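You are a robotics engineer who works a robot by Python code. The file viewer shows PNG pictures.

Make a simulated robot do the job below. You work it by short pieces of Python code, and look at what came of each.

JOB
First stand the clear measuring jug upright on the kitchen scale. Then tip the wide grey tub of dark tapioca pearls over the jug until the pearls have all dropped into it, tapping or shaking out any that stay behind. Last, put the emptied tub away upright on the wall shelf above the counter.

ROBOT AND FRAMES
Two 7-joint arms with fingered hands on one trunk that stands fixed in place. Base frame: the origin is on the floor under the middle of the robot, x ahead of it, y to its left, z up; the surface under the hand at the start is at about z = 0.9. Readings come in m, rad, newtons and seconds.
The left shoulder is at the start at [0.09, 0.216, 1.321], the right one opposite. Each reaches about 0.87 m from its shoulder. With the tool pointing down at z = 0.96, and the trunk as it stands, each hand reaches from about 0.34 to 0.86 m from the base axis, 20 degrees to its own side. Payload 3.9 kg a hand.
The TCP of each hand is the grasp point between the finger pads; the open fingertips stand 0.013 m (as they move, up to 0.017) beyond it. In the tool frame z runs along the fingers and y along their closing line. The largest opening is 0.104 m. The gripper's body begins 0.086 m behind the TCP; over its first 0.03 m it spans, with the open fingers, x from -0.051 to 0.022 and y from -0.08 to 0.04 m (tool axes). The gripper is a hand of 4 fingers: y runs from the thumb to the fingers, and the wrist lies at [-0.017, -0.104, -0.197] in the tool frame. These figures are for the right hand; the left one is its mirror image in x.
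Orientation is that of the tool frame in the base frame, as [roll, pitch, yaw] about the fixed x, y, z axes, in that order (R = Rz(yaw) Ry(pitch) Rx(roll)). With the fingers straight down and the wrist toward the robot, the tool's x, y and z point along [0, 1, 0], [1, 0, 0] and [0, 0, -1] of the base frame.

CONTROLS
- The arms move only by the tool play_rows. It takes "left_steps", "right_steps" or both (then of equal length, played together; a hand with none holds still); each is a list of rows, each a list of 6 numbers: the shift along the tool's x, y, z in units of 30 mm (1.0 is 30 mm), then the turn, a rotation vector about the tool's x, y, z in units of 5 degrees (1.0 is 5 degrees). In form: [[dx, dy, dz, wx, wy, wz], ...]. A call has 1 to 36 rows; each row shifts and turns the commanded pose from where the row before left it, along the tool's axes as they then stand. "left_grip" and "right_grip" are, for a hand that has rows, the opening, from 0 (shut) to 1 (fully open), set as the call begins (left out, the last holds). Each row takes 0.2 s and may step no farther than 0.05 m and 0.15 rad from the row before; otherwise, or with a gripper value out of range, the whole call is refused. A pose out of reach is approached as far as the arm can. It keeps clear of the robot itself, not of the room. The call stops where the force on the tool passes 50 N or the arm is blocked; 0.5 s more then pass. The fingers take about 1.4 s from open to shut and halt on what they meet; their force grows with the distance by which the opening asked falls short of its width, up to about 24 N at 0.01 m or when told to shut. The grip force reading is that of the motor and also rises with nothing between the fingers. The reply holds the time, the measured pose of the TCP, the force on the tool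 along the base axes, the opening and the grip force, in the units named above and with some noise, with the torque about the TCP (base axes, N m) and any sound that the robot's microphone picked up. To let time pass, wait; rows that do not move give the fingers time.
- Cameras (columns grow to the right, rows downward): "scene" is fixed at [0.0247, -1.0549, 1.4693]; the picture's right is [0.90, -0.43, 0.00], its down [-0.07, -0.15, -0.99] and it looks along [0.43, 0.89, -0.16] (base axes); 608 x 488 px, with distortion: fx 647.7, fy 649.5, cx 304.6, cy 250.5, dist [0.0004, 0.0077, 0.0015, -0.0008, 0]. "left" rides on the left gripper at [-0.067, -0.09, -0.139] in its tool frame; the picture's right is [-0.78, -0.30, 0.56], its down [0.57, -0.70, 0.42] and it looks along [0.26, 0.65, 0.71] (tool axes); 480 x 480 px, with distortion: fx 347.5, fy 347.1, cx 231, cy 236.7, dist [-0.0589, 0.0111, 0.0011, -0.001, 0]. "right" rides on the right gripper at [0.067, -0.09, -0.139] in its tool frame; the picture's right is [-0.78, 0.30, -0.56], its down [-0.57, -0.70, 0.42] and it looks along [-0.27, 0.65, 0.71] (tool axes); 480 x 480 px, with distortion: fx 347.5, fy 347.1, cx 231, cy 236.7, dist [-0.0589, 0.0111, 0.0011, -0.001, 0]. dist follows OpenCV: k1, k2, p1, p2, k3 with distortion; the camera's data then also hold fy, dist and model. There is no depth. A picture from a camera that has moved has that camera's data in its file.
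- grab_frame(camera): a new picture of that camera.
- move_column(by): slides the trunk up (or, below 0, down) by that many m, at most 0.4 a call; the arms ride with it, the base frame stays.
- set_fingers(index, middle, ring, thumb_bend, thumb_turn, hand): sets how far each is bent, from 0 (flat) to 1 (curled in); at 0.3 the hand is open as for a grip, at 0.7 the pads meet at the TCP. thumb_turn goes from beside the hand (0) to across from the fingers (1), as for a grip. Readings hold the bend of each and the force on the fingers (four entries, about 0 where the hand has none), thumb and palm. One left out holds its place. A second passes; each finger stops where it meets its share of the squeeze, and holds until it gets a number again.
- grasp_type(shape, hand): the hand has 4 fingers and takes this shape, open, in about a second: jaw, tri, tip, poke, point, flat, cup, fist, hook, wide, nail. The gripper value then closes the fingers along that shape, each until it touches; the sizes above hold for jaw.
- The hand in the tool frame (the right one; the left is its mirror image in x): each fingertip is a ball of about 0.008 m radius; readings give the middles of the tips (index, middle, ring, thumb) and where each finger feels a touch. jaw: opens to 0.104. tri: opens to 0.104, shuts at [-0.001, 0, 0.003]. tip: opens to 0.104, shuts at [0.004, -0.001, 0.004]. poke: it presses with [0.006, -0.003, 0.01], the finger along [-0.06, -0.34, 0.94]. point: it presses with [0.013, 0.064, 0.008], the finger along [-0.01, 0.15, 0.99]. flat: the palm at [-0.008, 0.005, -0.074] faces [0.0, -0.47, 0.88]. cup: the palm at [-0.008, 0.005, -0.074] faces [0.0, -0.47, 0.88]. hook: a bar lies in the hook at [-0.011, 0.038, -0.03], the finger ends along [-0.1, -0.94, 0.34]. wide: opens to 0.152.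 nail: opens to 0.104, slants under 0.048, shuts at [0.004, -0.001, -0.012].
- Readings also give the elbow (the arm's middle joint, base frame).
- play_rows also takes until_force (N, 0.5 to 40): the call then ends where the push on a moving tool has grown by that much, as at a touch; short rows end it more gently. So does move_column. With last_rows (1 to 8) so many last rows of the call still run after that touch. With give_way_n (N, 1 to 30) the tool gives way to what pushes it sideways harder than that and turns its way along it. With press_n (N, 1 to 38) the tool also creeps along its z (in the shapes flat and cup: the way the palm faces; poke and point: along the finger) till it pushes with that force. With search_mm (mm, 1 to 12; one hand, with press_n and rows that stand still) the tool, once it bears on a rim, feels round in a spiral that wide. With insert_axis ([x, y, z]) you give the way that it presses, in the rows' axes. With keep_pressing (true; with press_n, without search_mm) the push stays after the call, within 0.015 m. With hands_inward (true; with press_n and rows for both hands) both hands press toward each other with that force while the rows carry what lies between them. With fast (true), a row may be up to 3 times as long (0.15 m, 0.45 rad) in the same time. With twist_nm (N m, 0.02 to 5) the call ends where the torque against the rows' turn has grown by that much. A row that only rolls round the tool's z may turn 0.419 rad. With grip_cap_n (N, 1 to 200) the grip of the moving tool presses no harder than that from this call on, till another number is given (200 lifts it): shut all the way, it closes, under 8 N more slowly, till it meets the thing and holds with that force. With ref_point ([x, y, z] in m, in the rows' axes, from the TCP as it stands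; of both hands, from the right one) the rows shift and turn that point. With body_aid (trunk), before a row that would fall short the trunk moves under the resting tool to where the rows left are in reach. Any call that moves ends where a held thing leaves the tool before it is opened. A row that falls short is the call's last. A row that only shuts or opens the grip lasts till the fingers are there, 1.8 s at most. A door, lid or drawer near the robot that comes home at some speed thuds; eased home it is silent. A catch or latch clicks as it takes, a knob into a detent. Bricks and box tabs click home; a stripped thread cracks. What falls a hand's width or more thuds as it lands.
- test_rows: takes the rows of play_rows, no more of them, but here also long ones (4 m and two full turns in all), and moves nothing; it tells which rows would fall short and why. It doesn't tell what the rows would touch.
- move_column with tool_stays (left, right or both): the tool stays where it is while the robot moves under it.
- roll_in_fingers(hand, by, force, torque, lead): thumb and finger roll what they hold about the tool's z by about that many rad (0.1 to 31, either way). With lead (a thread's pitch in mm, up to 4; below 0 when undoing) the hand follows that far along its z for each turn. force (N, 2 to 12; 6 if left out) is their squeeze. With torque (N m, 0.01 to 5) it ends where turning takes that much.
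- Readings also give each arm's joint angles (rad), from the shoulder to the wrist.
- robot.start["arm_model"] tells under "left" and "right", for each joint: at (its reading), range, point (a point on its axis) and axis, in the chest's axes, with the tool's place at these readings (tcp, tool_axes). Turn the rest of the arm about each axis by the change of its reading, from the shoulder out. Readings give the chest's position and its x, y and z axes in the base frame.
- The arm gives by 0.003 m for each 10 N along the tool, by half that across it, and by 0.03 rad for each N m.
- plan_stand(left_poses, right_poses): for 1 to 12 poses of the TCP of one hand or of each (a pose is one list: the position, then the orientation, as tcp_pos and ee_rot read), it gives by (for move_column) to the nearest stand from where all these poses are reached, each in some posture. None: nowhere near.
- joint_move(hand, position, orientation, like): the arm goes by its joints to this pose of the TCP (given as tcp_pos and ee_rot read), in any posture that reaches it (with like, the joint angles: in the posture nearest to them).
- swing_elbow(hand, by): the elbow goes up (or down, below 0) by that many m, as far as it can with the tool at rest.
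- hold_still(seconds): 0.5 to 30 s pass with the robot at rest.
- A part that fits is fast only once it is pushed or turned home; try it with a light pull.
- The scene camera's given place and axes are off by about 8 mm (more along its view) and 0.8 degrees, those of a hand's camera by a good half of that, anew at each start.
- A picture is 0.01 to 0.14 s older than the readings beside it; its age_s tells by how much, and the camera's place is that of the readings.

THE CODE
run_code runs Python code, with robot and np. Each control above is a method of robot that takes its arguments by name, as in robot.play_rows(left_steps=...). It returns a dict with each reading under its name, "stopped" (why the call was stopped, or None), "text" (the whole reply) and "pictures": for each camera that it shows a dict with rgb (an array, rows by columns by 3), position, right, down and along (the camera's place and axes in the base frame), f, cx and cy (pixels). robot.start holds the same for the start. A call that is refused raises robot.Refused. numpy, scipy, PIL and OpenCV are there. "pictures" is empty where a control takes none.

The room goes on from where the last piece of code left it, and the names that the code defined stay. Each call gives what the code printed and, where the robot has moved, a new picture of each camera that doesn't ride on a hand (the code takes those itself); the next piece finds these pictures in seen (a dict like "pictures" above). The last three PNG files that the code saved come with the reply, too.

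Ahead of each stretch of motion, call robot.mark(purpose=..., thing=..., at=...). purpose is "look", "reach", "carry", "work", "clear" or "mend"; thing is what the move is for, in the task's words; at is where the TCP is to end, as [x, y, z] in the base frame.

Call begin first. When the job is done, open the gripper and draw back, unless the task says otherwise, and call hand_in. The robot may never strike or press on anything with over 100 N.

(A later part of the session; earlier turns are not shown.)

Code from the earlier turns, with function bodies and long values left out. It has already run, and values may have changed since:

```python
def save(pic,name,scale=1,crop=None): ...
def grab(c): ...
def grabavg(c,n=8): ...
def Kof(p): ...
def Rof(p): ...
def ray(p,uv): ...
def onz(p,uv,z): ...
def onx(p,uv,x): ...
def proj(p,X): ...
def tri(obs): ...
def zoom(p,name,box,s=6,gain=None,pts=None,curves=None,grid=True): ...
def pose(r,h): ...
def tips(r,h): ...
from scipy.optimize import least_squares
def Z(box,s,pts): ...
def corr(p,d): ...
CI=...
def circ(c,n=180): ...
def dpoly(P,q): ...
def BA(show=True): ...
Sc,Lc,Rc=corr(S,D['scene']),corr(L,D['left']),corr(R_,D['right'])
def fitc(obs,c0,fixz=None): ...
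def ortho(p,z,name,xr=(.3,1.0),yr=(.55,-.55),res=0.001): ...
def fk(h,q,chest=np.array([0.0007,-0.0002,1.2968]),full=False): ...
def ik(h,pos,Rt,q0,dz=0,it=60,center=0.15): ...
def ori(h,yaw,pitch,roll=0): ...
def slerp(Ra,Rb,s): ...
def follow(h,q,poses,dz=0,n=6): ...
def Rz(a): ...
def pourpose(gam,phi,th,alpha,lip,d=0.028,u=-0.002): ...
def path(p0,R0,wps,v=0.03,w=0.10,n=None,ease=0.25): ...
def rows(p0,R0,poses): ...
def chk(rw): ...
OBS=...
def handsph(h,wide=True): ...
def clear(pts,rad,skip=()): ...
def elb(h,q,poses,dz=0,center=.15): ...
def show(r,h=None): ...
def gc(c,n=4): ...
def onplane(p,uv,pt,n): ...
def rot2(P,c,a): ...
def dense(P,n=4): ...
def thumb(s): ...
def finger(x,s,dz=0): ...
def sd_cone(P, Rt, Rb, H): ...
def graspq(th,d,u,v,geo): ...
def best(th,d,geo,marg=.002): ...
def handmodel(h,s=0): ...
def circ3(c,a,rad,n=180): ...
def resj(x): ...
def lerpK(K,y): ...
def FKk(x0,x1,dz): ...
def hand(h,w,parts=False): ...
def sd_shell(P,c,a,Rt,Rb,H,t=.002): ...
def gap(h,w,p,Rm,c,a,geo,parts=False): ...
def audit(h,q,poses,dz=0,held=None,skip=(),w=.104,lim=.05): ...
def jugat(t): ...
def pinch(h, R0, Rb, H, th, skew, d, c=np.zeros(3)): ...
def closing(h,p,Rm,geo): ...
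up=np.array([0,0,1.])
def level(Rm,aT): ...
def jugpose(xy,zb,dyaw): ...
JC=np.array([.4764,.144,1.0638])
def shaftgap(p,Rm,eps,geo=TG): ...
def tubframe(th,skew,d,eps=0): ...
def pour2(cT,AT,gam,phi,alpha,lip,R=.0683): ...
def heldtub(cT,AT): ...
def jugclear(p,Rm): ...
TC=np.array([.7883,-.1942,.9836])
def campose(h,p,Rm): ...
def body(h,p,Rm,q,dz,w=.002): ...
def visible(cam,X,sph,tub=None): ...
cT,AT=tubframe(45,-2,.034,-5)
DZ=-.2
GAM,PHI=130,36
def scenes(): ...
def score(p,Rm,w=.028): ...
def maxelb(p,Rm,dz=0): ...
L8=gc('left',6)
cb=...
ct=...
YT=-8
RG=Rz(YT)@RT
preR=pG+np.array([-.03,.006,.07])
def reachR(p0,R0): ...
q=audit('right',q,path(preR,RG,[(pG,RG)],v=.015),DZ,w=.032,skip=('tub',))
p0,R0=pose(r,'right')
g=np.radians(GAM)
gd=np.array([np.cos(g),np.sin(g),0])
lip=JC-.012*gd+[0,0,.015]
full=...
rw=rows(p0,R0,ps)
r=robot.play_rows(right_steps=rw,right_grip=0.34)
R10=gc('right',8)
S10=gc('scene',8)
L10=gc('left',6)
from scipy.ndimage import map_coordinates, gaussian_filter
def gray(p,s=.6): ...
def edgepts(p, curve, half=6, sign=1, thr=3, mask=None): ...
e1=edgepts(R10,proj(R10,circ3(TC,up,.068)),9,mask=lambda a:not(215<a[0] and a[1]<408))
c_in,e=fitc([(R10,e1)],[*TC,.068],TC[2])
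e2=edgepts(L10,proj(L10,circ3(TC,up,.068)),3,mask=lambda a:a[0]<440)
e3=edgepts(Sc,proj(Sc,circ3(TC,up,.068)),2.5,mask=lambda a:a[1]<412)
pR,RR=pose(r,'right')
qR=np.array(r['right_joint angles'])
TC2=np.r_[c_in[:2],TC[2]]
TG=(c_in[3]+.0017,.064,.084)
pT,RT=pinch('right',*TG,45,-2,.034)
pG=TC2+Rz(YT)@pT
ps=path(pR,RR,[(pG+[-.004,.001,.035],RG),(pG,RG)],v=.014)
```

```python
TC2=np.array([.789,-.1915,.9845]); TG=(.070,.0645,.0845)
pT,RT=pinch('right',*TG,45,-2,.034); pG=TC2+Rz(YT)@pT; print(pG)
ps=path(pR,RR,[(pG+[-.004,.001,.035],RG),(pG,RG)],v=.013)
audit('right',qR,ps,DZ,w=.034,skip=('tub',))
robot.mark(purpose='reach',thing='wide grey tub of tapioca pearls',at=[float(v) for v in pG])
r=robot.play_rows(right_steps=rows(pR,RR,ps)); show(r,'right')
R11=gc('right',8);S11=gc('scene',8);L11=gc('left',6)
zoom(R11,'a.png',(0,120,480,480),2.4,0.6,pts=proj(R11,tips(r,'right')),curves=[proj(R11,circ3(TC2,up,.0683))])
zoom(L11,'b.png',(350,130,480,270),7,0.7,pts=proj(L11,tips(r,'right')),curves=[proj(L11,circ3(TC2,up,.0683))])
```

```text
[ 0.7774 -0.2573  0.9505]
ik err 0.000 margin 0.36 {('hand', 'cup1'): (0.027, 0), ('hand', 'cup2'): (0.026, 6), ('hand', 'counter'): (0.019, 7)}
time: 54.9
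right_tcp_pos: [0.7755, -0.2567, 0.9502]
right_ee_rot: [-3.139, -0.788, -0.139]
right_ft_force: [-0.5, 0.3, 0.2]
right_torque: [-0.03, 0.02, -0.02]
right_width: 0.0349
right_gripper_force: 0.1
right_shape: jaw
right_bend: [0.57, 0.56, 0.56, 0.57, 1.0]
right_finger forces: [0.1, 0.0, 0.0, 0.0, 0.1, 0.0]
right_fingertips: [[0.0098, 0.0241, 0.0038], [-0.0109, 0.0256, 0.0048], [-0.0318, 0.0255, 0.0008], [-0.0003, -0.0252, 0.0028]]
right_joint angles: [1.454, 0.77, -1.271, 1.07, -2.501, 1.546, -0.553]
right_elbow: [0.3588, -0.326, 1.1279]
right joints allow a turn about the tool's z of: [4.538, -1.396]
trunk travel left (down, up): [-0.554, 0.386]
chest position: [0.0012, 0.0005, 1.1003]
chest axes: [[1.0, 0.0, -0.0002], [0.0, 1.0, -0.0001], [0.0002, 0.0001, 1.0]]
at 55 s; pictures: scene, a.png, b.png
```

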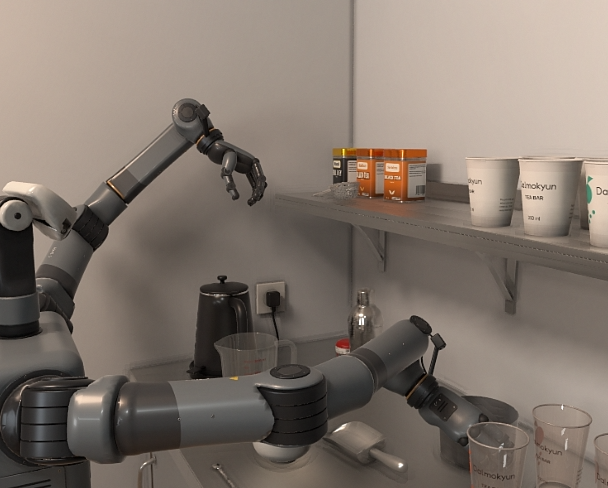

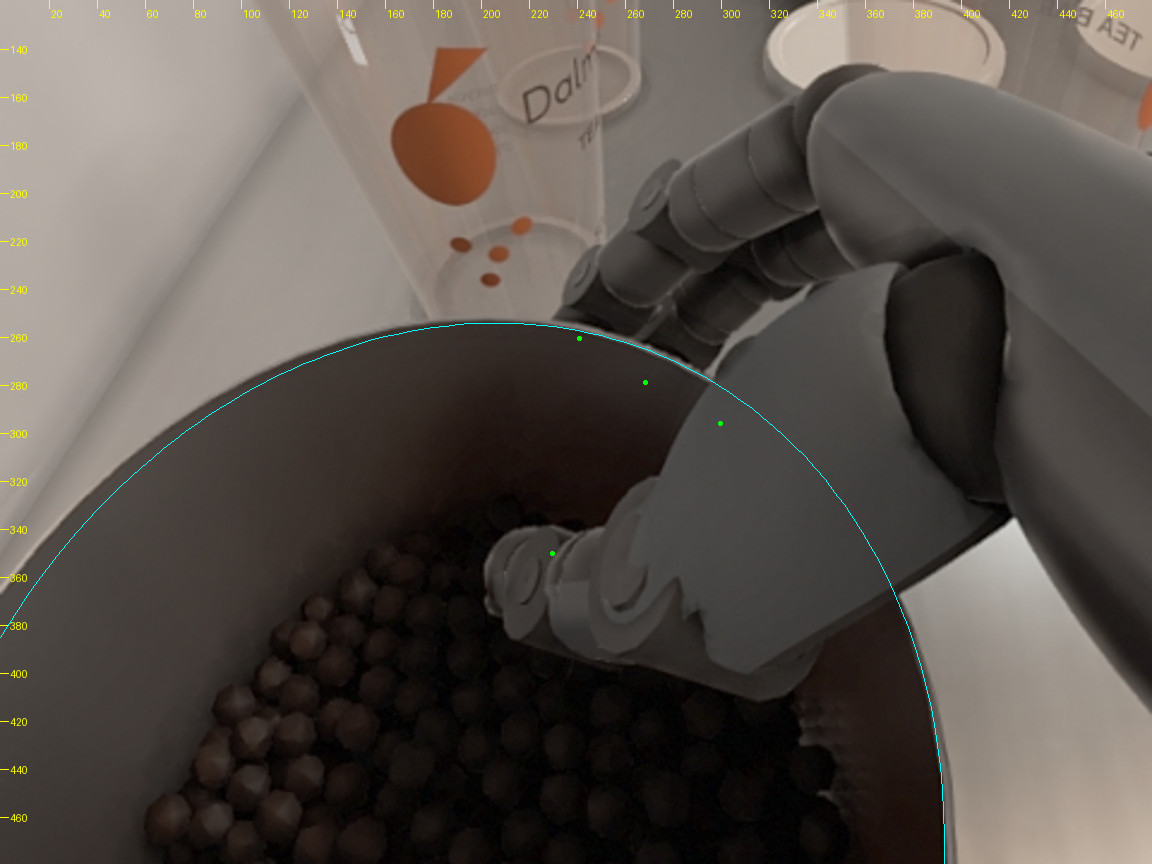

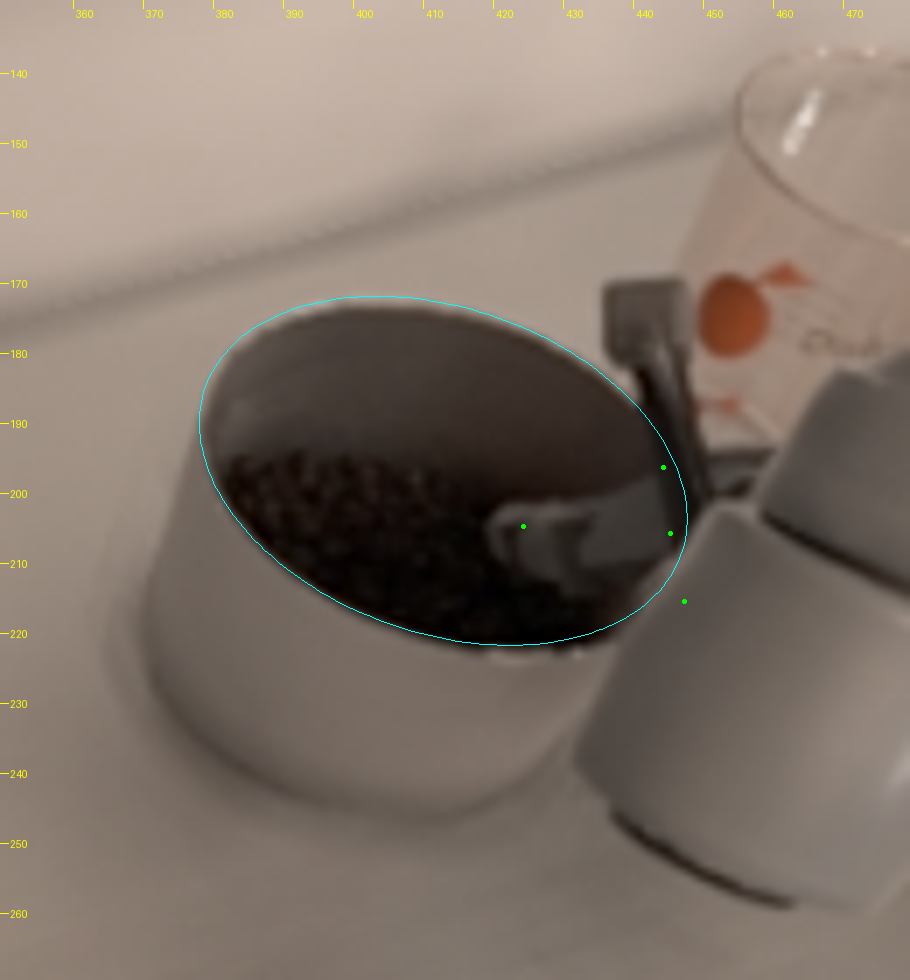

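```python
r11=r
r=robot.play_rows(right_steps=[[0]*6]*6,right_grip=0.0,grip_cap_n=200); show(r,'right')
R12=gc('right',8);L12=gc('left',6); r12=r
zoom(R12,'a.png',(0,120,480,480),2.4,0.6,pts=proj(R12,tips(r,'right')),curves=[proj(R12,circ3(TC2,up,.0683))])
```

```text
time: 57.5
right_tcp_pos: [0.7777, -0.2568, 0.9502]
right_ee_rot: [-3.141, -0.789, -0.138]
right_ft_force: [-0.5, -0.7, 0.8]
right_mean force: [-0.09, -0.31, 0.07]
right_torque: [-0.08, 0.02, -0.03]
right_width: 0.0
right_gripper_force: 24.0
right_shape: jaw
right_bend: [0.7, 0.71, 0.71, 0.7, 1.0]
right_finger forces: [14.8, 4.9, 3.7, 0.0, 22.5, 0.1]
right_fingertips: [[0.0068, 0.0062, 0.0047], [-0.0116, 0.0054, 0.0036], [-0.0303, 0.0025, 0.0008], [0.0005, -0.0067, 0.0034]]
right_touch: [[0.0078, 0.0016, 0.0056], [-0.0117, 0.0007, 0.0028], [-0.0266, -0.0033, 0.0021], [0.0004, -0.0011, 0.0021]]
right_joint angles: [1.454, 0.771, -1.271, 1.07, -2.501, 1.546, -0.553]
right_elbow: [0.3588, -0.326, 1.1279]
right joints allow a turn about the tool's z of: [4.538, -1.396]
trunk travel left (down, up): [-0.554, 0.386]
chest position: [0.0012, 0.0003, 1.1003]
chest axes: [[1.0, -0.0002, -0.0002], [0.0002, 1.0, 0.0001], [0.0002, -0.0001, 1.0]]
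at 58 s; pictures: scene, a.png
```

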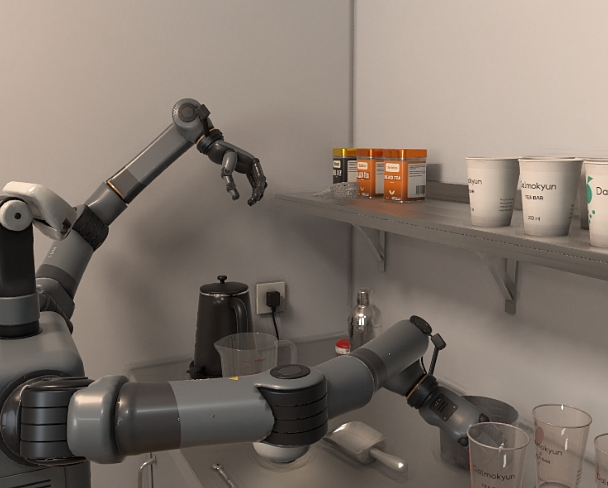

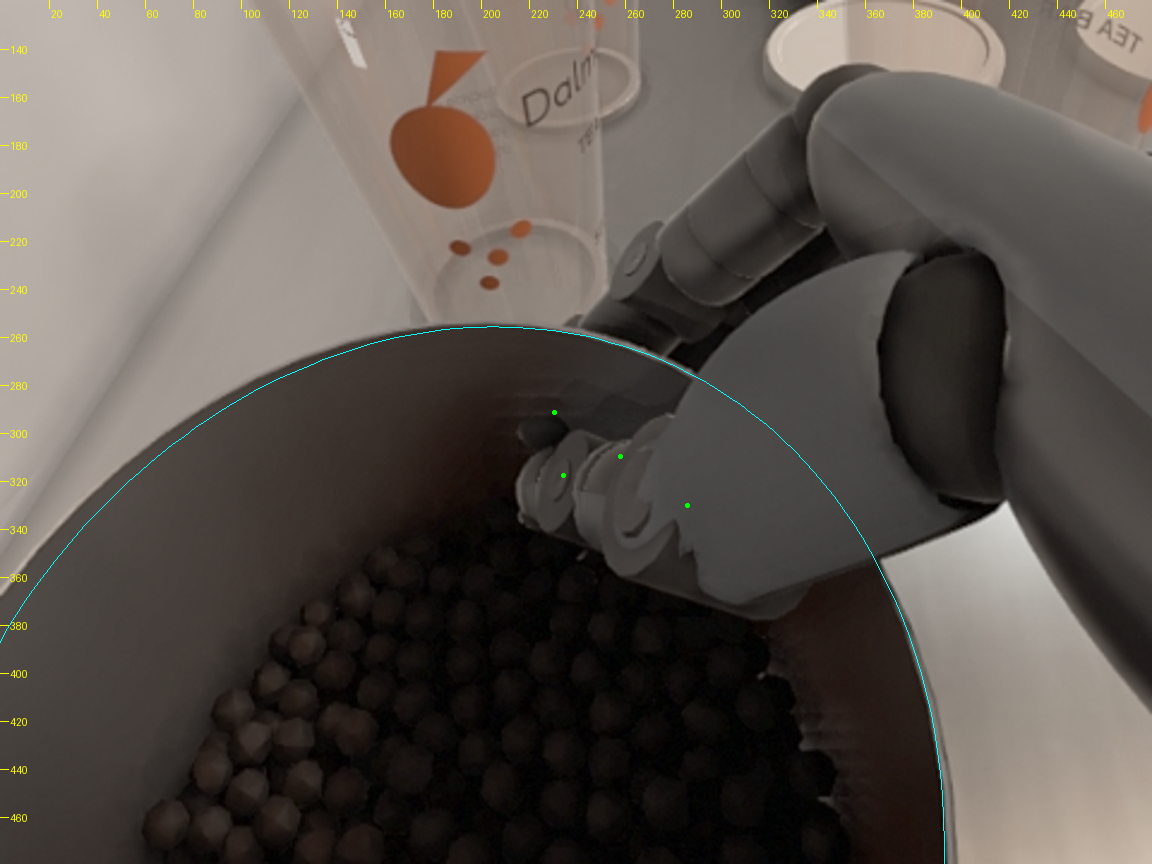

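```python
pR,RR=pose(r,'right')
robot.mark(purpose='carry',thing='wide grey tub of tapioca pearls',at=[.55,.12,1.2])
ps=path(pR,RR,[(pR+np.array([-.006,.004,.032]),RR)],v=.008)
r=robot.play_rows(right_steps=rows(pR,RR,ps)+[[0]*6]*3); show(r,'right')
R13=gc('right',8);L13=gc('left',6);S13=gc('scene',8); r13=r
c=TC2+[-.006,.004,.032]
zoom(R13,'a.png',(0,120,480,480),2.4,0.6,pts=proj(R13,tips(r,'right')),curves=[proj(R13,circ3(c,up,.0683))])
zoom(L13,'b.png',(350,120,480,270),7,0.7,curves=[proj(L13,circ3(c,up,.0683)),proj(L13,circ3(c-.0845*up,up,.0645))])
zoom(S13,'c.png',(400,340,560,488),6,0.7,curves=[proj(S13,circ3(c,up,.0683)),proj(S13,circ3(c-.0845*up,up,.0645))])
```

```text
time: 60.1
right_tcp_pos: [0.7712, -0.253, 0.9838]
right_ee_rot: [-3.132, -0.781, -0.145]
right_ft_force: [-0.2, 1.0, -4.4]
right_mean force: [0.03, -0.03, -4.6]
right_torque: [-0.25, 0.06, 0.01]
right_width: 0.0
right_gripper_force: 23.8
right_shape: jaw
right_bend: [0.71, 0.71, 0.7, 0.7, 1.0]
right_finger forces: [12.6, 6.4, 7.2, 0.0, 26.5, 0.1]
right_fingertips: [[0.0065, 0.0043, 0.0032], [-0.0101, 0.0046, 0.0039], [-0.0302, 0.0037, 0.0015], [-0.0007, -0.0088, 0.0025]]
right_touch: [[0.0066, -0.0003, 0.0054], [-0.0114, -0.0002, 0.0047], [-0.0276, -0.0003, 0.0045], [-0.0014, -0.003, 0.0019]]
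right_joint angles: [1.499, 0.803, -1.255, 1.108, -2.468, 1.593, -0.586]
right_elbow: [0.3564, -0.3307, 1.1438]
right joints allow a turn about the tool's z of: [4.363, -1.396]
trunk travel left (down, up): [-0.554, 0.386]
chest position: [0.0006, -0.0007, 1.0997]
chest axes: [[1.0, -0.0001, -0.0009], [0.0001, 1.0, 0.0002], [0.0009, -0.0002, 1.0]]
at 60 s; pictures: scene, a.png, b.png, c.png
```

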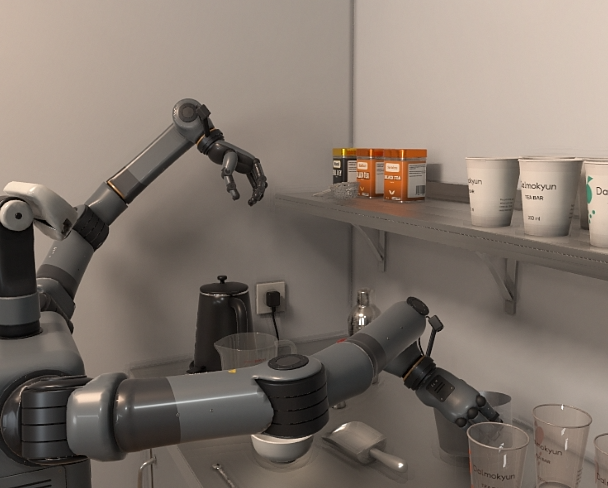

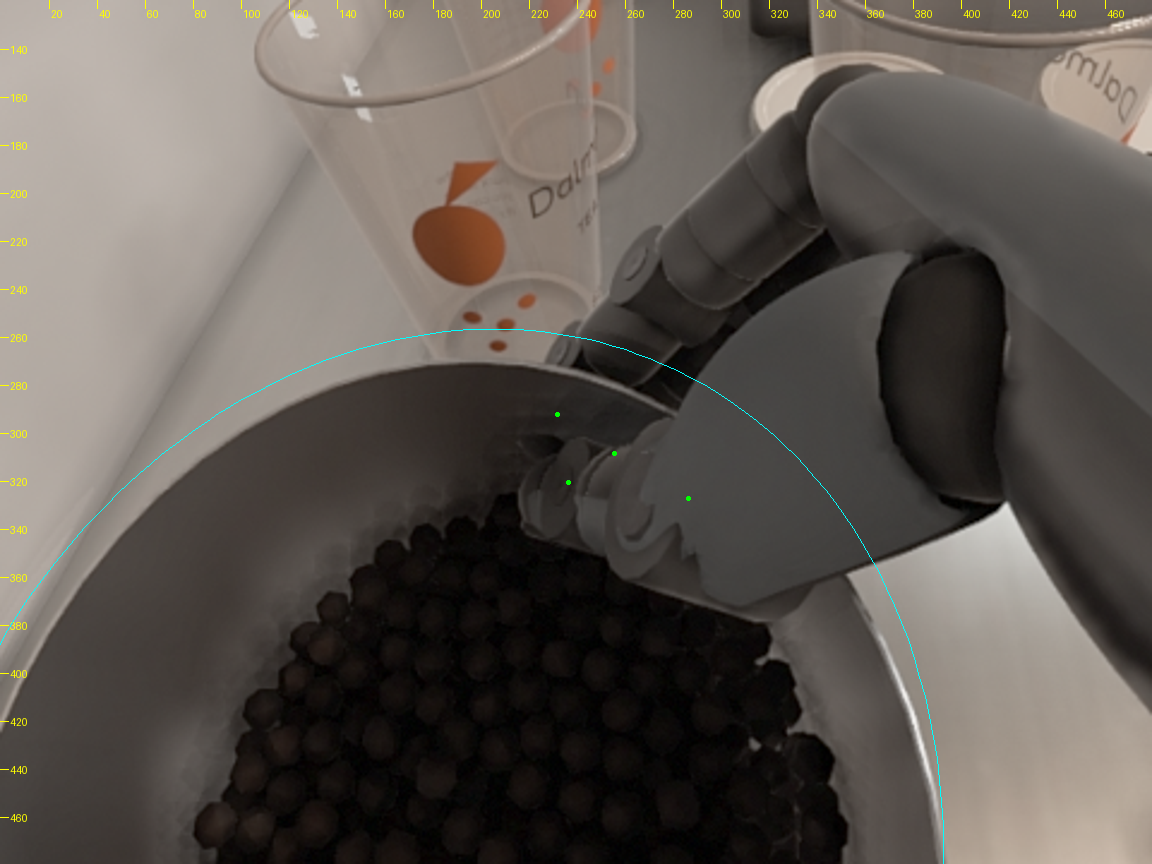

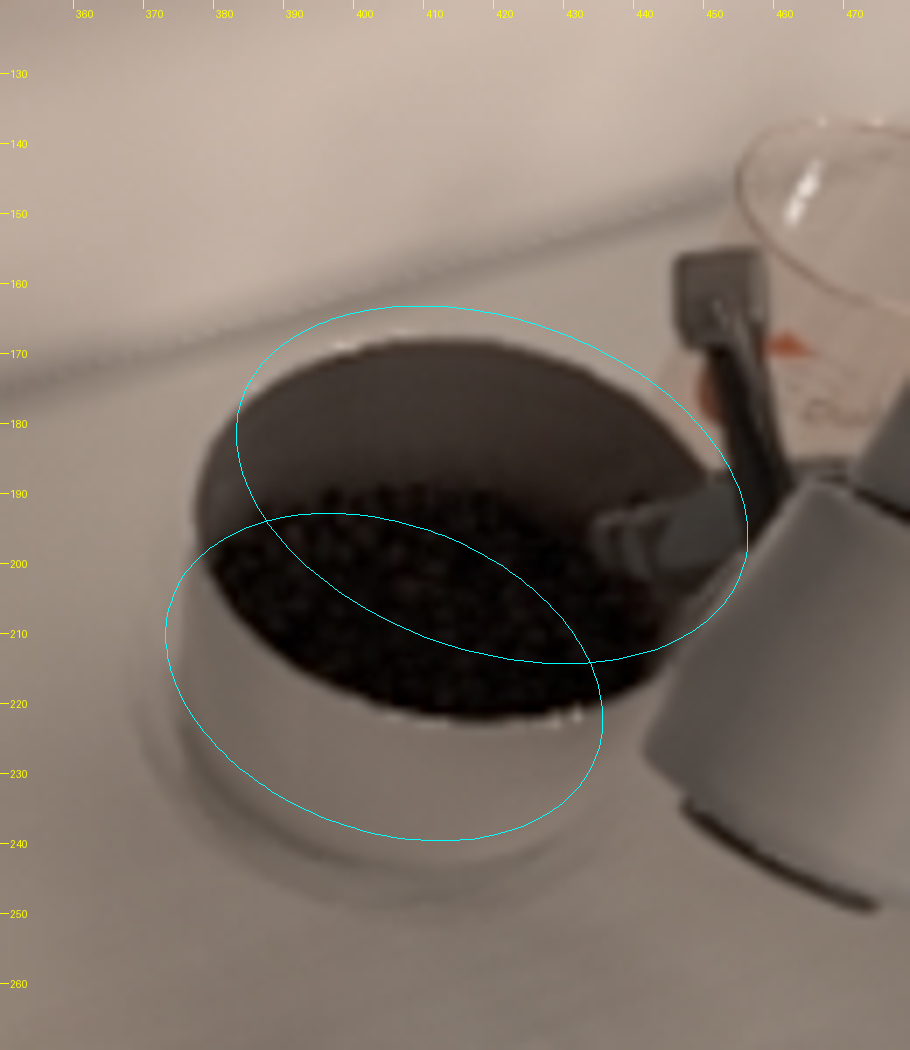

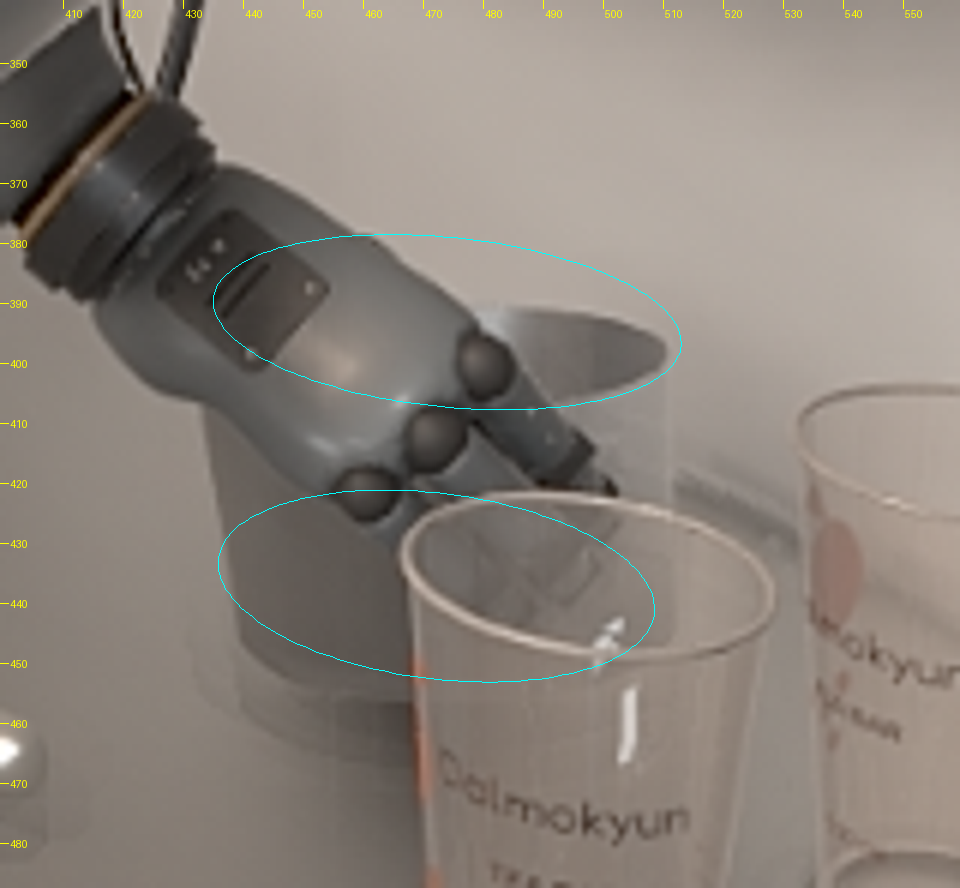

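```python
RI=.0688
def fittub(obs,c0,a0,prior=None):
    # obs: (cam,pts,radius,depth,sigma)
    a0=a0/np.linalg.norm(a0); e1=np.cross(a0,[.3,.5,.1]); e1/=np.linalg.norm(e1); e2=np.cross(a0,e1)
    def un(x):
        a=a0+x[3]*e1+x[4]*e2; return x[:3],a/np.linalg.norm(a)
    def res(x):
        c,a=un(x); rr=[]
        for p,q,rad,dep,sg in obs:
            if len(q): rr+=list(dpoly(proj(p,circ3(c-dep*a,a,rad)),q)/sg)
        if prior is not None: rr+=list(prior(c,a))
        return np.array(rr)
    s=least_squares(res,np.r_[c0,0,0],x_scale=.01,loss='soft_l1'); return (*un(s.x),s.fun)
pR,RR=pose(r,'right')
eR=Z((0,120),2.4,[(5,735),(60,625),(150,512),(250,432),(350,385),(470,363),(570,372),(660,410),(850,585),(890,670),(920,770),(933,850)])
eL=Z((350,120),7,[(195,505),(225,425),(310,365),(440,338),(560,358),(660,420),(705,465),(225,605),(300,675),(400,710),(500,720),(600,700),(650,672)])
eS=Z((400,340),6,[(520,309),(600,318),(650,335),(667,353),(640,378),(570,396)])
bS=Z((400,340),6,[(242,655),(280,685),(350,698),(400,700)]); bL=Z((350,120),7,[(185,745),(230,808),(310,852),(400,868),(480,858)])
c,a,f=fittub([(R13,eR,RI,0,1),(L13,eL,RI,0,1),(S13,eS,RI,0,1),(S13,bS,.064,.083,2),(L13,bL,.064,.083,2)],c,np.array([0,.2,1]))
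print(c,a,np.degrees(np.arccos(a[2])),f.round(1)); print('lowest',circ3(c-.0845*a,a,.064)[:,2].min())
cT1,aT1=RR.T@(c-pR),RR.T@a; p12,R12_=pose(r12,'right'); print('in hand',cT1,aT1,'before',R12_.T@(TC2-p12),R12_.T@up)
print('TCP in tub: depth',cT1@aT1,'radius',np.linalg.norm(cT1-aT1*(cT1@aT1)))
print('shaft gap',gap('right',.002,pR,RR,c,a,TG,True))
```

```text
[ 0.7823 -0.1808  1.0032] [-0.0341  0.1744  0.9841] 10.234517989883527 [ 1.4  0.9  0.1 -0.1 -0.1  0.2  0.6 -1.5  0.7 -0.  -0.   0.3 -0.  -0.9
 -1.9 -1.3 -0.6 -0.3  0.9  0.8  0.9 -0.1 -0.2 -0.3 -0.4 -2.5 -2.  -1.1
  1.1  0.8 -0.4  0.7  1.   0.6  0.3  0.5  1.   0.9  0.7  0.5]
lowest 0.9086844806806025
in hand [ 0.014  -0.0732 -0.0127] [ 0.6509 -0.1747 -0.7387] before [ 0.0259 -0.0662 -0.0226] [ 0.7096 -0.0004 -0.7046]
TCP in tub: depth 0.03131206915789579 radius 0.06877378164059489
shaft gap [-0.0021  0.0018  0.0005  0.0029  0.0273]
at 60 s; pictures: none, as the robot has not moved
```

```python
def frame_from(cT,aT):
    # tub axes in tool frame: Z = axis, -Y toward the pinch
    ry=cT-aT*(cT@aT); ry/=np.linalg.norm(ry); return np.stack([np.cross(ry,aT),ry,aT],1)
AT1=frame_from(cT1,aT1); print(AT1)
cT0,aT0=R12_.T@(TC2-p12),R12_.T@up; AT0=frame_from(cT0,aT0)
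pR,RR=pose(r,'right'); qR=np.array(r['right_joint angles'])
tilts=(45,70,90,105,115,125,135,145,155)
for phi in (45,60,75,90):
  out=[]
  for gam in (115,130,145,160,175):
    g=np.radians(gam); lip=JC-.012*np.array([np.cos(g),np.sin(g),0])+[0,0,.015]
    full=[(pR+[-.04,.02,.08],RR),(np.array([.63,-.08,1.15]),ori('right',30,45))]+[pour2(cT0,AT0,gam,phi,a,lip) for a in tilts]
    t=robot.test_rows(right_steps=rows(pR,RR,full))['text'].split('\n')[0]
    import re
    m=re.search(r'short: row ([\d, ]+) \(row \d+: ([^;]*);',t)
    print(phi,gam,'ok' if not m else ([ (['a','b']+list(tilts))[int(k)-1] for k in m.group(1).split(',')],m.group(2)))
```

```text
[[ 0.7535 -0.0921  0.6509]
 [ 0.0306 -0.9841 -0.1747]
 [ 0.6567  0.1516 -0.7387]]
45 115 ([115, 135, 145, 155], "the arm would meet the robot's body")
45 130 ([145, 155], "the arm would meet the robot's body")
45 145 ([145, 155], "the arm would meet the robot's body")
45 160 ([145, 155], "the arm would meet the robot's body")
45 175 ([115, 125, 135, 145, 155], 'joint 5, 7 at its end (1 is at the shoulder)')
60 115 ([115, 125, 135, 145, 155], "the arm would meet the robot's body")
60 130 ([135, 145, 155], "the arm would meet the robot's body")
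60 145 ([145, 155], "the arm would meet the robot's body")
60 160 ([125, 135, 145, 155], 'joint 1, 5 at its end (1 is at the shoulder)')
60 175 ([115, 125, 135, 145, 155], 'joint 5, 7 at its end (1 is at the shoulder)')
75 115 ([115, 125, 135, 145, 155], "the arm would meet the robot's body")
75 130 ([125, 135, 145, 155], "the arm would meet the robot's body")
75 145 ([125, 135, 145, 155], "the arm would meet the robot's body")
75 160 ([105, 115, 125, 135, 145, 155], "the arm would meet the robot's body")
75 175 ([105, 115, 125, 135, 145, 155], 'joint 5, 7 at its end (1 is at the shoulder)')
90 115 ([90, 105, 115, 125, 135, 145, 155], "the arm would meet the robot's body")
90 130 ([105, 115, 125, 135, 145, 155], "the arm would meet the robot's body")
90 145 ([115, 125, 135, 145, 155], "the arm would meet the robot's body")
90 160 ([105, 115, 125, 135, 145, 155], "the arm would meet the robot's body")
90 175 ([70, 90, 105, 115, 125, 135, 145, 155], 'joint 5 at its end (1 is at the shoulder)')
at 60 s; pictures: scene
```

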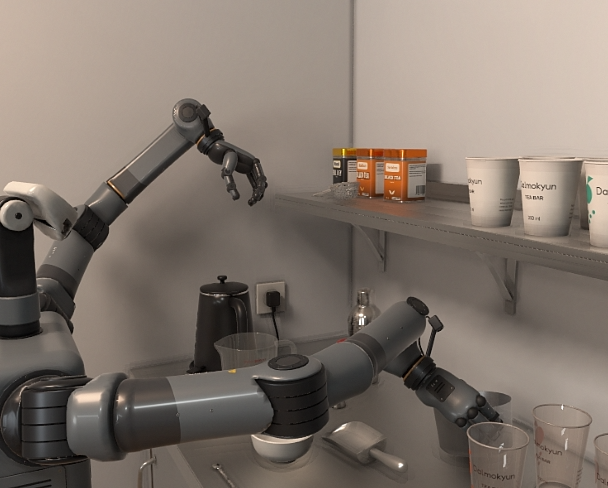

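```python
def rim_auto(p,pT_,RT_,c,a,halves=(14,6,3)):
    # rim edge in the right hand camera; the thumb is masked out
    def mask(u): return not(232<u[0]<385 and u[1]<362)
    for hf in halves:
        e=edgepts(p,proj(p,circ3(c,a,RI,360)),hf,thr=2.0,mask=mask)
        pr=lambda c_,a_:[(np.linalg.norm((c_-pT_)-a_*((c_-pT_)@a_))-.0682)/.001,((c_-pT_)@a_-.033)/.004]
        c,a,f=fittub([(p,e,RI,0,.5)],c,a,pr)
    return c,a,f,e
for nm,p,rr,c0,a0 in (('shut',R12,r12,TC2,up),('lifted',R13,r13,c,a)):
    pp,RR_=pose(rr,'right'); c1,a1,f,e=rim_auto(p,pp,RR_,c0,a0); print(nm,c1,a1,len(e),np.abs(f[:-2]).mean().round(2),f[-2:].round(1),'in hand',RR_.T@(c1-pp),RR_.T@a1)
jb9,e=fitc([(L10,edgepts(L10,proj(L10,circ3(np.array([.474,.151,.921]),up,.0418)),2.5,thr=1.5))],[.474,.151,.921,.041],.921); print('jug base in left cam',jb9,e)
zoom(L10,'a.png',(285,330,425,480),7.5,'auto',curves=[proj(L10,circ3(np.r_[jb9[:2],1.064],up,.061))])
GAM,PHI=143,65
def gdir(g): g=np.radians(g); return np.array([np.cos(g),np.sin(g),0])
def tubjug(p,Rm,cT,AT):
    H=p+heldtub(cT,AT)@Rm.T
    o=clear(H,np.zeros(len(H)),skip=('jug',)); return min(float(sd_shell(H,JC,up,.062,.05,.1435).min()),o['jugh'],o['jugh2'])
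def lippose(cT,AT,al,back=.012,marg=.009,gam=None,phi=None,hmin=.006):
    gam=GAM if gam is None else gam; phi=PHI if phi is None else phi
    h=.1
    while h>hmin:
        p,Rm=pour2(cT,AT,gam,phi,al,JC-back*gdir(gam)+[0,0,h-.001],RI)
        if tubjug(p,Rm,cT,AT)<marg: break
        h-=.001
    return (*pour2(cT,AT,gam,phi,al,JC-back*gdir(gam)+[0,0,h],RI),h)
p45,R45,h=lippose(cT1,AT1,45,.03,.022); print(p45,h)
pm,Rm_=pour2(cT1,AT1,105,PHI+10,18,np.array([.58,.03,1.135]),RI)
wp=[(pR+[-.045,.022,.06],Rz(6)@RR),(pm,Rm_),(p45,R45)]
ps=path(pR,RR,wp,v=.024,w=.075,ease=.25); rw=rows(pR,RR,ps); print(chk(rw))
q=audit('right',qR,ps,DZ,held=heldtub(cT1,AT1),skip=('tub',),w=.002); print(q)
print([round(float(np.degrees(np.arccos((Rm@aT1)[2])))) for p,Rm in ps]); print([round(tubjug(p,Rm,cT1,AT1),3) for p,Rm in ps][-12:])
more=[lippose(cT0,AT0,a_)[:2] for a_ in (60,75,90,105,115,125,130,135)]
print(robot.test_rows(right_steps=rows(pR,RR,ps[2::3]+more))['text'],len(ps[2::3]))
for (p,Rm),al in zip([(p45,R45)]+more,(45,60,75,90,105,115,125)):
    q,e,m,P=ik('right',p,Rm,q,DZ,center=.03); sp_=body('right',p,Rm,q,DZ); c_=p+Rm@cT0; A=Rm@AT0
    pl,Rl=pose(r,'left'); hs=np.vstack([hand('left',.028)[::2],handsph('left')[-5:-1]]); own=np.c_[pl+hs[:,:3]@Rl.T,hs[:,3]]
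    lipp=np.array([c_+A@[.068*np.cos(np.radians(PHI+da)),.068*np.sin(np.radians(PHI+da)),0] for da in range(-60,61,20)])
    print(al,'lip seen L',visible(L13,lipp,sp_).mean().round(1),'S',visible(S13,lipp,sp_).mean().round(1),'hand gap',(np.linalg.norm(own[:,None,:3]-sp_[None,:,:3],axis=2)-own[:,None,3]-sp_[None,:,3]).min().round(3),'jug',round(jugclear(p,Rm),3),proj(L13,c_).round())
```

```text
shut [ 0.7897 -0.1904  0.9872] [-0.0166 -0.0155  0.9997] 118 0.48 [-0.1  0.7] in hand [ 0.0282 -0.0674 -0.024 ] [ 0.6994  0.0172 -0.7146]
lifted [ 0.7818 -0.1779  1.0052] [-0.03    0.2104  0.9772] 126 0.46 [1.7 0.9] in hand [ 0.0149 -0.076  -0.0147] [ 0.6452 -0.2109 -0.7343]
jug base in left cam [0.4748 0.151  0.921  0.0421] 0.10293225301153679
[0.6096 0.08   1.2004] 0.06599999999999998
(32, np.float64(0.0264), np.float64(0.087))
ik err 0.000 margin 0.43 {('hand', 'cup1'): (0.039, 1), ('hand', 'cup2'): (0.044, 0), ('held', 'scoop2'): (0.047, 7), ('held', 'jug'): (0.027, 30), ('held', 'jugh'): (0.023, 31), ('held', 'jugh2'): (0.025, 31), ('held', 'counter'): (0.01, 0)}
[ 2.162   0.8949 -1.4721  1.6259 -2.0103  1.0875 -1.5721]
[10, 10, 10, 10, 10, 10, 10, 10, 11, 11, 12, 13, 14, 16, 17, 19, 21, 22, 24, 26, 28, 30, 32, 34, 37, 39, 41, 42, 43, 44, 45, 45]
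[0.056, 0.05, np.float64(0.045), np.float64(0.039), np.float64(0.035), np.float64(0.032), np.float64(0.029), np.float64(0.027), np.float64(0.025), np.float64(0.024), np.float64(0.023), np.float64(0.023)]
right hand would fall short: row 18 (row 18: the arm would meet the robot's body; short by 0.013 m and 0.105 rad; another posture of the arm reaches the last pose; with body_aid the robot looks for a place from which the rows are in reach)
right fingertips at the last pose, as now bent (base frame): [[0.454, 0.21, 1.18], [0.451, 0.199, 1.194], [0.446, 0.185, 1.206], [0.455, 0.195, 1.177]] 10
45 lip seen L 1.0 S 0.0 hand gap 0.148 jug 0.135 [[396. 306.]]
60 lip seen L 1.0 S 1.0 hand gap 0.164 jug 0.113 [[389. 346.]]
75 lip seen L 1.0 S 1.0 hand gap 0.151 jug 0.097 [[385. 365.]]
90 lip seen L 0.9 S 1.0 hand gap 0.145 jug 0.064 [[380. 385.]]
105 lip seen L 0.6 S 1.0 hand gap 0.14 jug 0.048 [[378. 404.]]
115 lip seen L 0.4 S 1.0 hand gap 0.144 jug 0.04 [[375. 417.]]
125 lip seen L 0.7 S 1.0 hand gap 0.147 jug 0.038 [[372. 429.]]
at 60 s; pictures: scene, a.png
```

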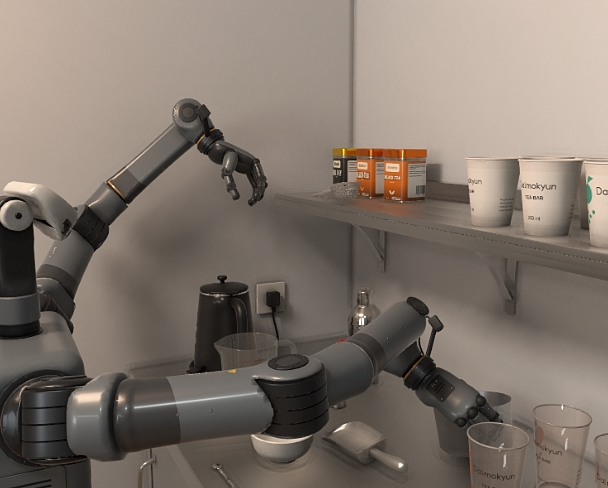

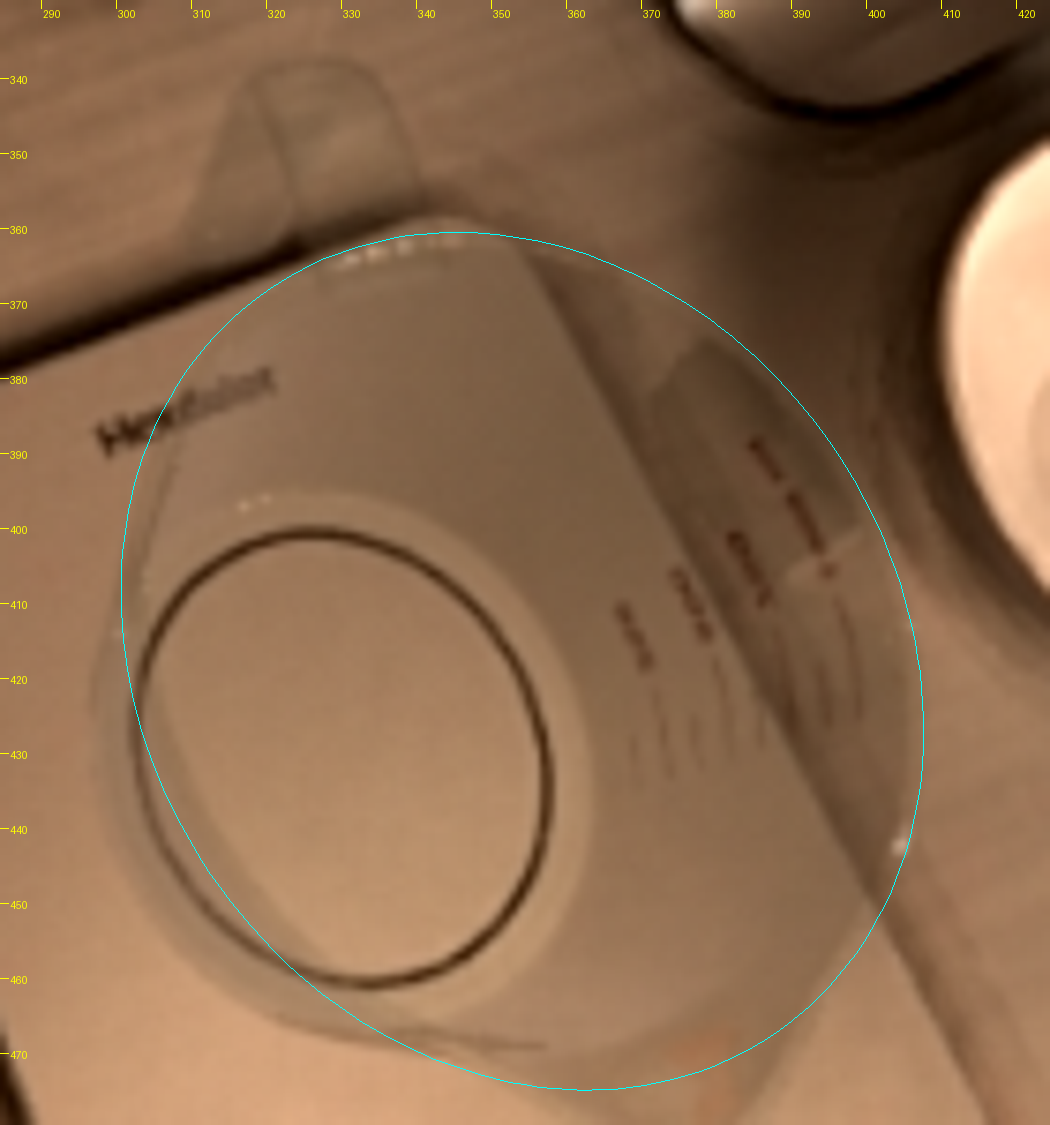

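```python
JC=np.array([.4755,.1475,1.064]); OBS['jug']=(.4755,.1475,.062,1.065)
p45,R45,h=lippose(cT1,AT1,45,.03,.022)
wp=[(pR+[-.045,.022,.06],Rz(6)@RR),(pm,Rm_),(p45,R45)]
ps=path(pR,RR,wp,v=.024,w=.075,ease=.25); rw=rows(pR,RR,ps); print(chk(rw))
robot.mark(purpose='carry',thing='wide grey tub of tapioca pearls',at=[float(v) for v in p45])
r=robot.play_rows(right_steps=rw+[[0]*6]*2); show(r,'right')
cTn,aTn=cT1.copy(),aT1.copy()
def look(r,tag='',n=6):
    global cTn,aTn,ATn,Rn,Ln,Sn,cW,aW
    Rn=gc('right',n);Ln=gc('left',n);Sn=gc('scene',n)
    pp,RR_=pose(r,'right'); cW,aW,f,e=rim_auto(Rn,pp,RR_,pp+RR_@cTn,RR_@aTn)
    cTn,aTn=RR_.T@(cW-pp),RR_.T@aW; ATn=frame_from(cTn,aTn)
    rim=circ3(cW,aW,RI); lp=rim[rim[:,2].argmin()]; gm=np.degrees(np.arctan2(aW[1],aW[0])); d=lp-JC
    print('fit',len(e),np.abs(f[:-2]).mean().round(2),f[-2:].round(1),'in hand',cTn,aTn)
    print('tilt %.1f az %.1f lip fwd %.4f left %.4f up %.4f'%(np.degrees(np.arccos(aW[2])),gm,d@gdir(gm),d@gdir(gm+90),d[2]),'gap to jug %.4f'%tubjug(pp,RR_,cTn,ATn))
    zoom(Rn,'a.png',(0,120,480,480),2,0.6,pts=e[::3])
    zoom(Ln,'b.png',(270,230,480,480),4.6,0.7,pts=proj(Ln,rim[::6]),curves=[proj(Ln,circ3(np.r_[jb9[:2],1.064],up,.06))])
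    zoom(Sn,'c.png',(170,230,380,480),4.6,0.7,pts=proj(Sn,rim[::6]))
look(r)
```

```text
(32, np.float64(0.0263), np.float64(0.087))
time: 67.2
right_tcp_pos: [0.6098, 0.0855, 1.1989]
right_ee_rot: [2.589, -0.292, 1.636]
right_ft_force: [0.6, -0.1, -4.0]
right_mean force: [0.19, -0.16, -4.55]
right_torque: [0.01, -0.15, -0.02]
right_width: 0.0
right_gripper_force: 23.7
right_shape: jaw
right_bend: [0.71, 0.71, 0.71, 0.7, 1.0]
right_finger forces: [14.7, 5.0, 4.3, 0.1, 26.8, 0.1]
right_fingertips: [[0.0065, 0.0043, 0.0032], [-0.0117, 0.0051, 0.0034], [-0.0292, 0.0027, 0.0011], [-0.0007, -0.0088, 0.0025]]
right_touch: [[0.0077, -0.0003, 0.0051], [-0.0106, 0.0003, 0.0044], [-0.0276, -0.0008, 0.003], [-0.0011, -0.004, 0.0032]]
right_joint angles: [1.878, 0.827, -1.115, 1.641, -2.215, 1.286, -1.681]
right_elbow: [0.335, -0.3056, 1.2506]
right joints allow a turn about the tool's z of: [2.094, -0.873]
trunk travel left (down, up): [-0.554, 0.386]
chest position: [0.0004, -0.0003, 1.0997]
chest axes: [[1.0, 0.0, -0.0007], [0.0, 1.0, -0.0002], [0.0007, 0.0002, 1.0]]
fit 126 0.65 [-1.  -0.3] in hand [ 0.0164 -0.0712 -0.0144] [ 0.6141 -0.151  -0.7746]
tilt 42.9 az 145.5 lip fwd -0.0277 left -0.0014 up 0.0688 gap to jug 0.0194
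at 68 s; pictures: scene, a.png, b.png, c.png
```

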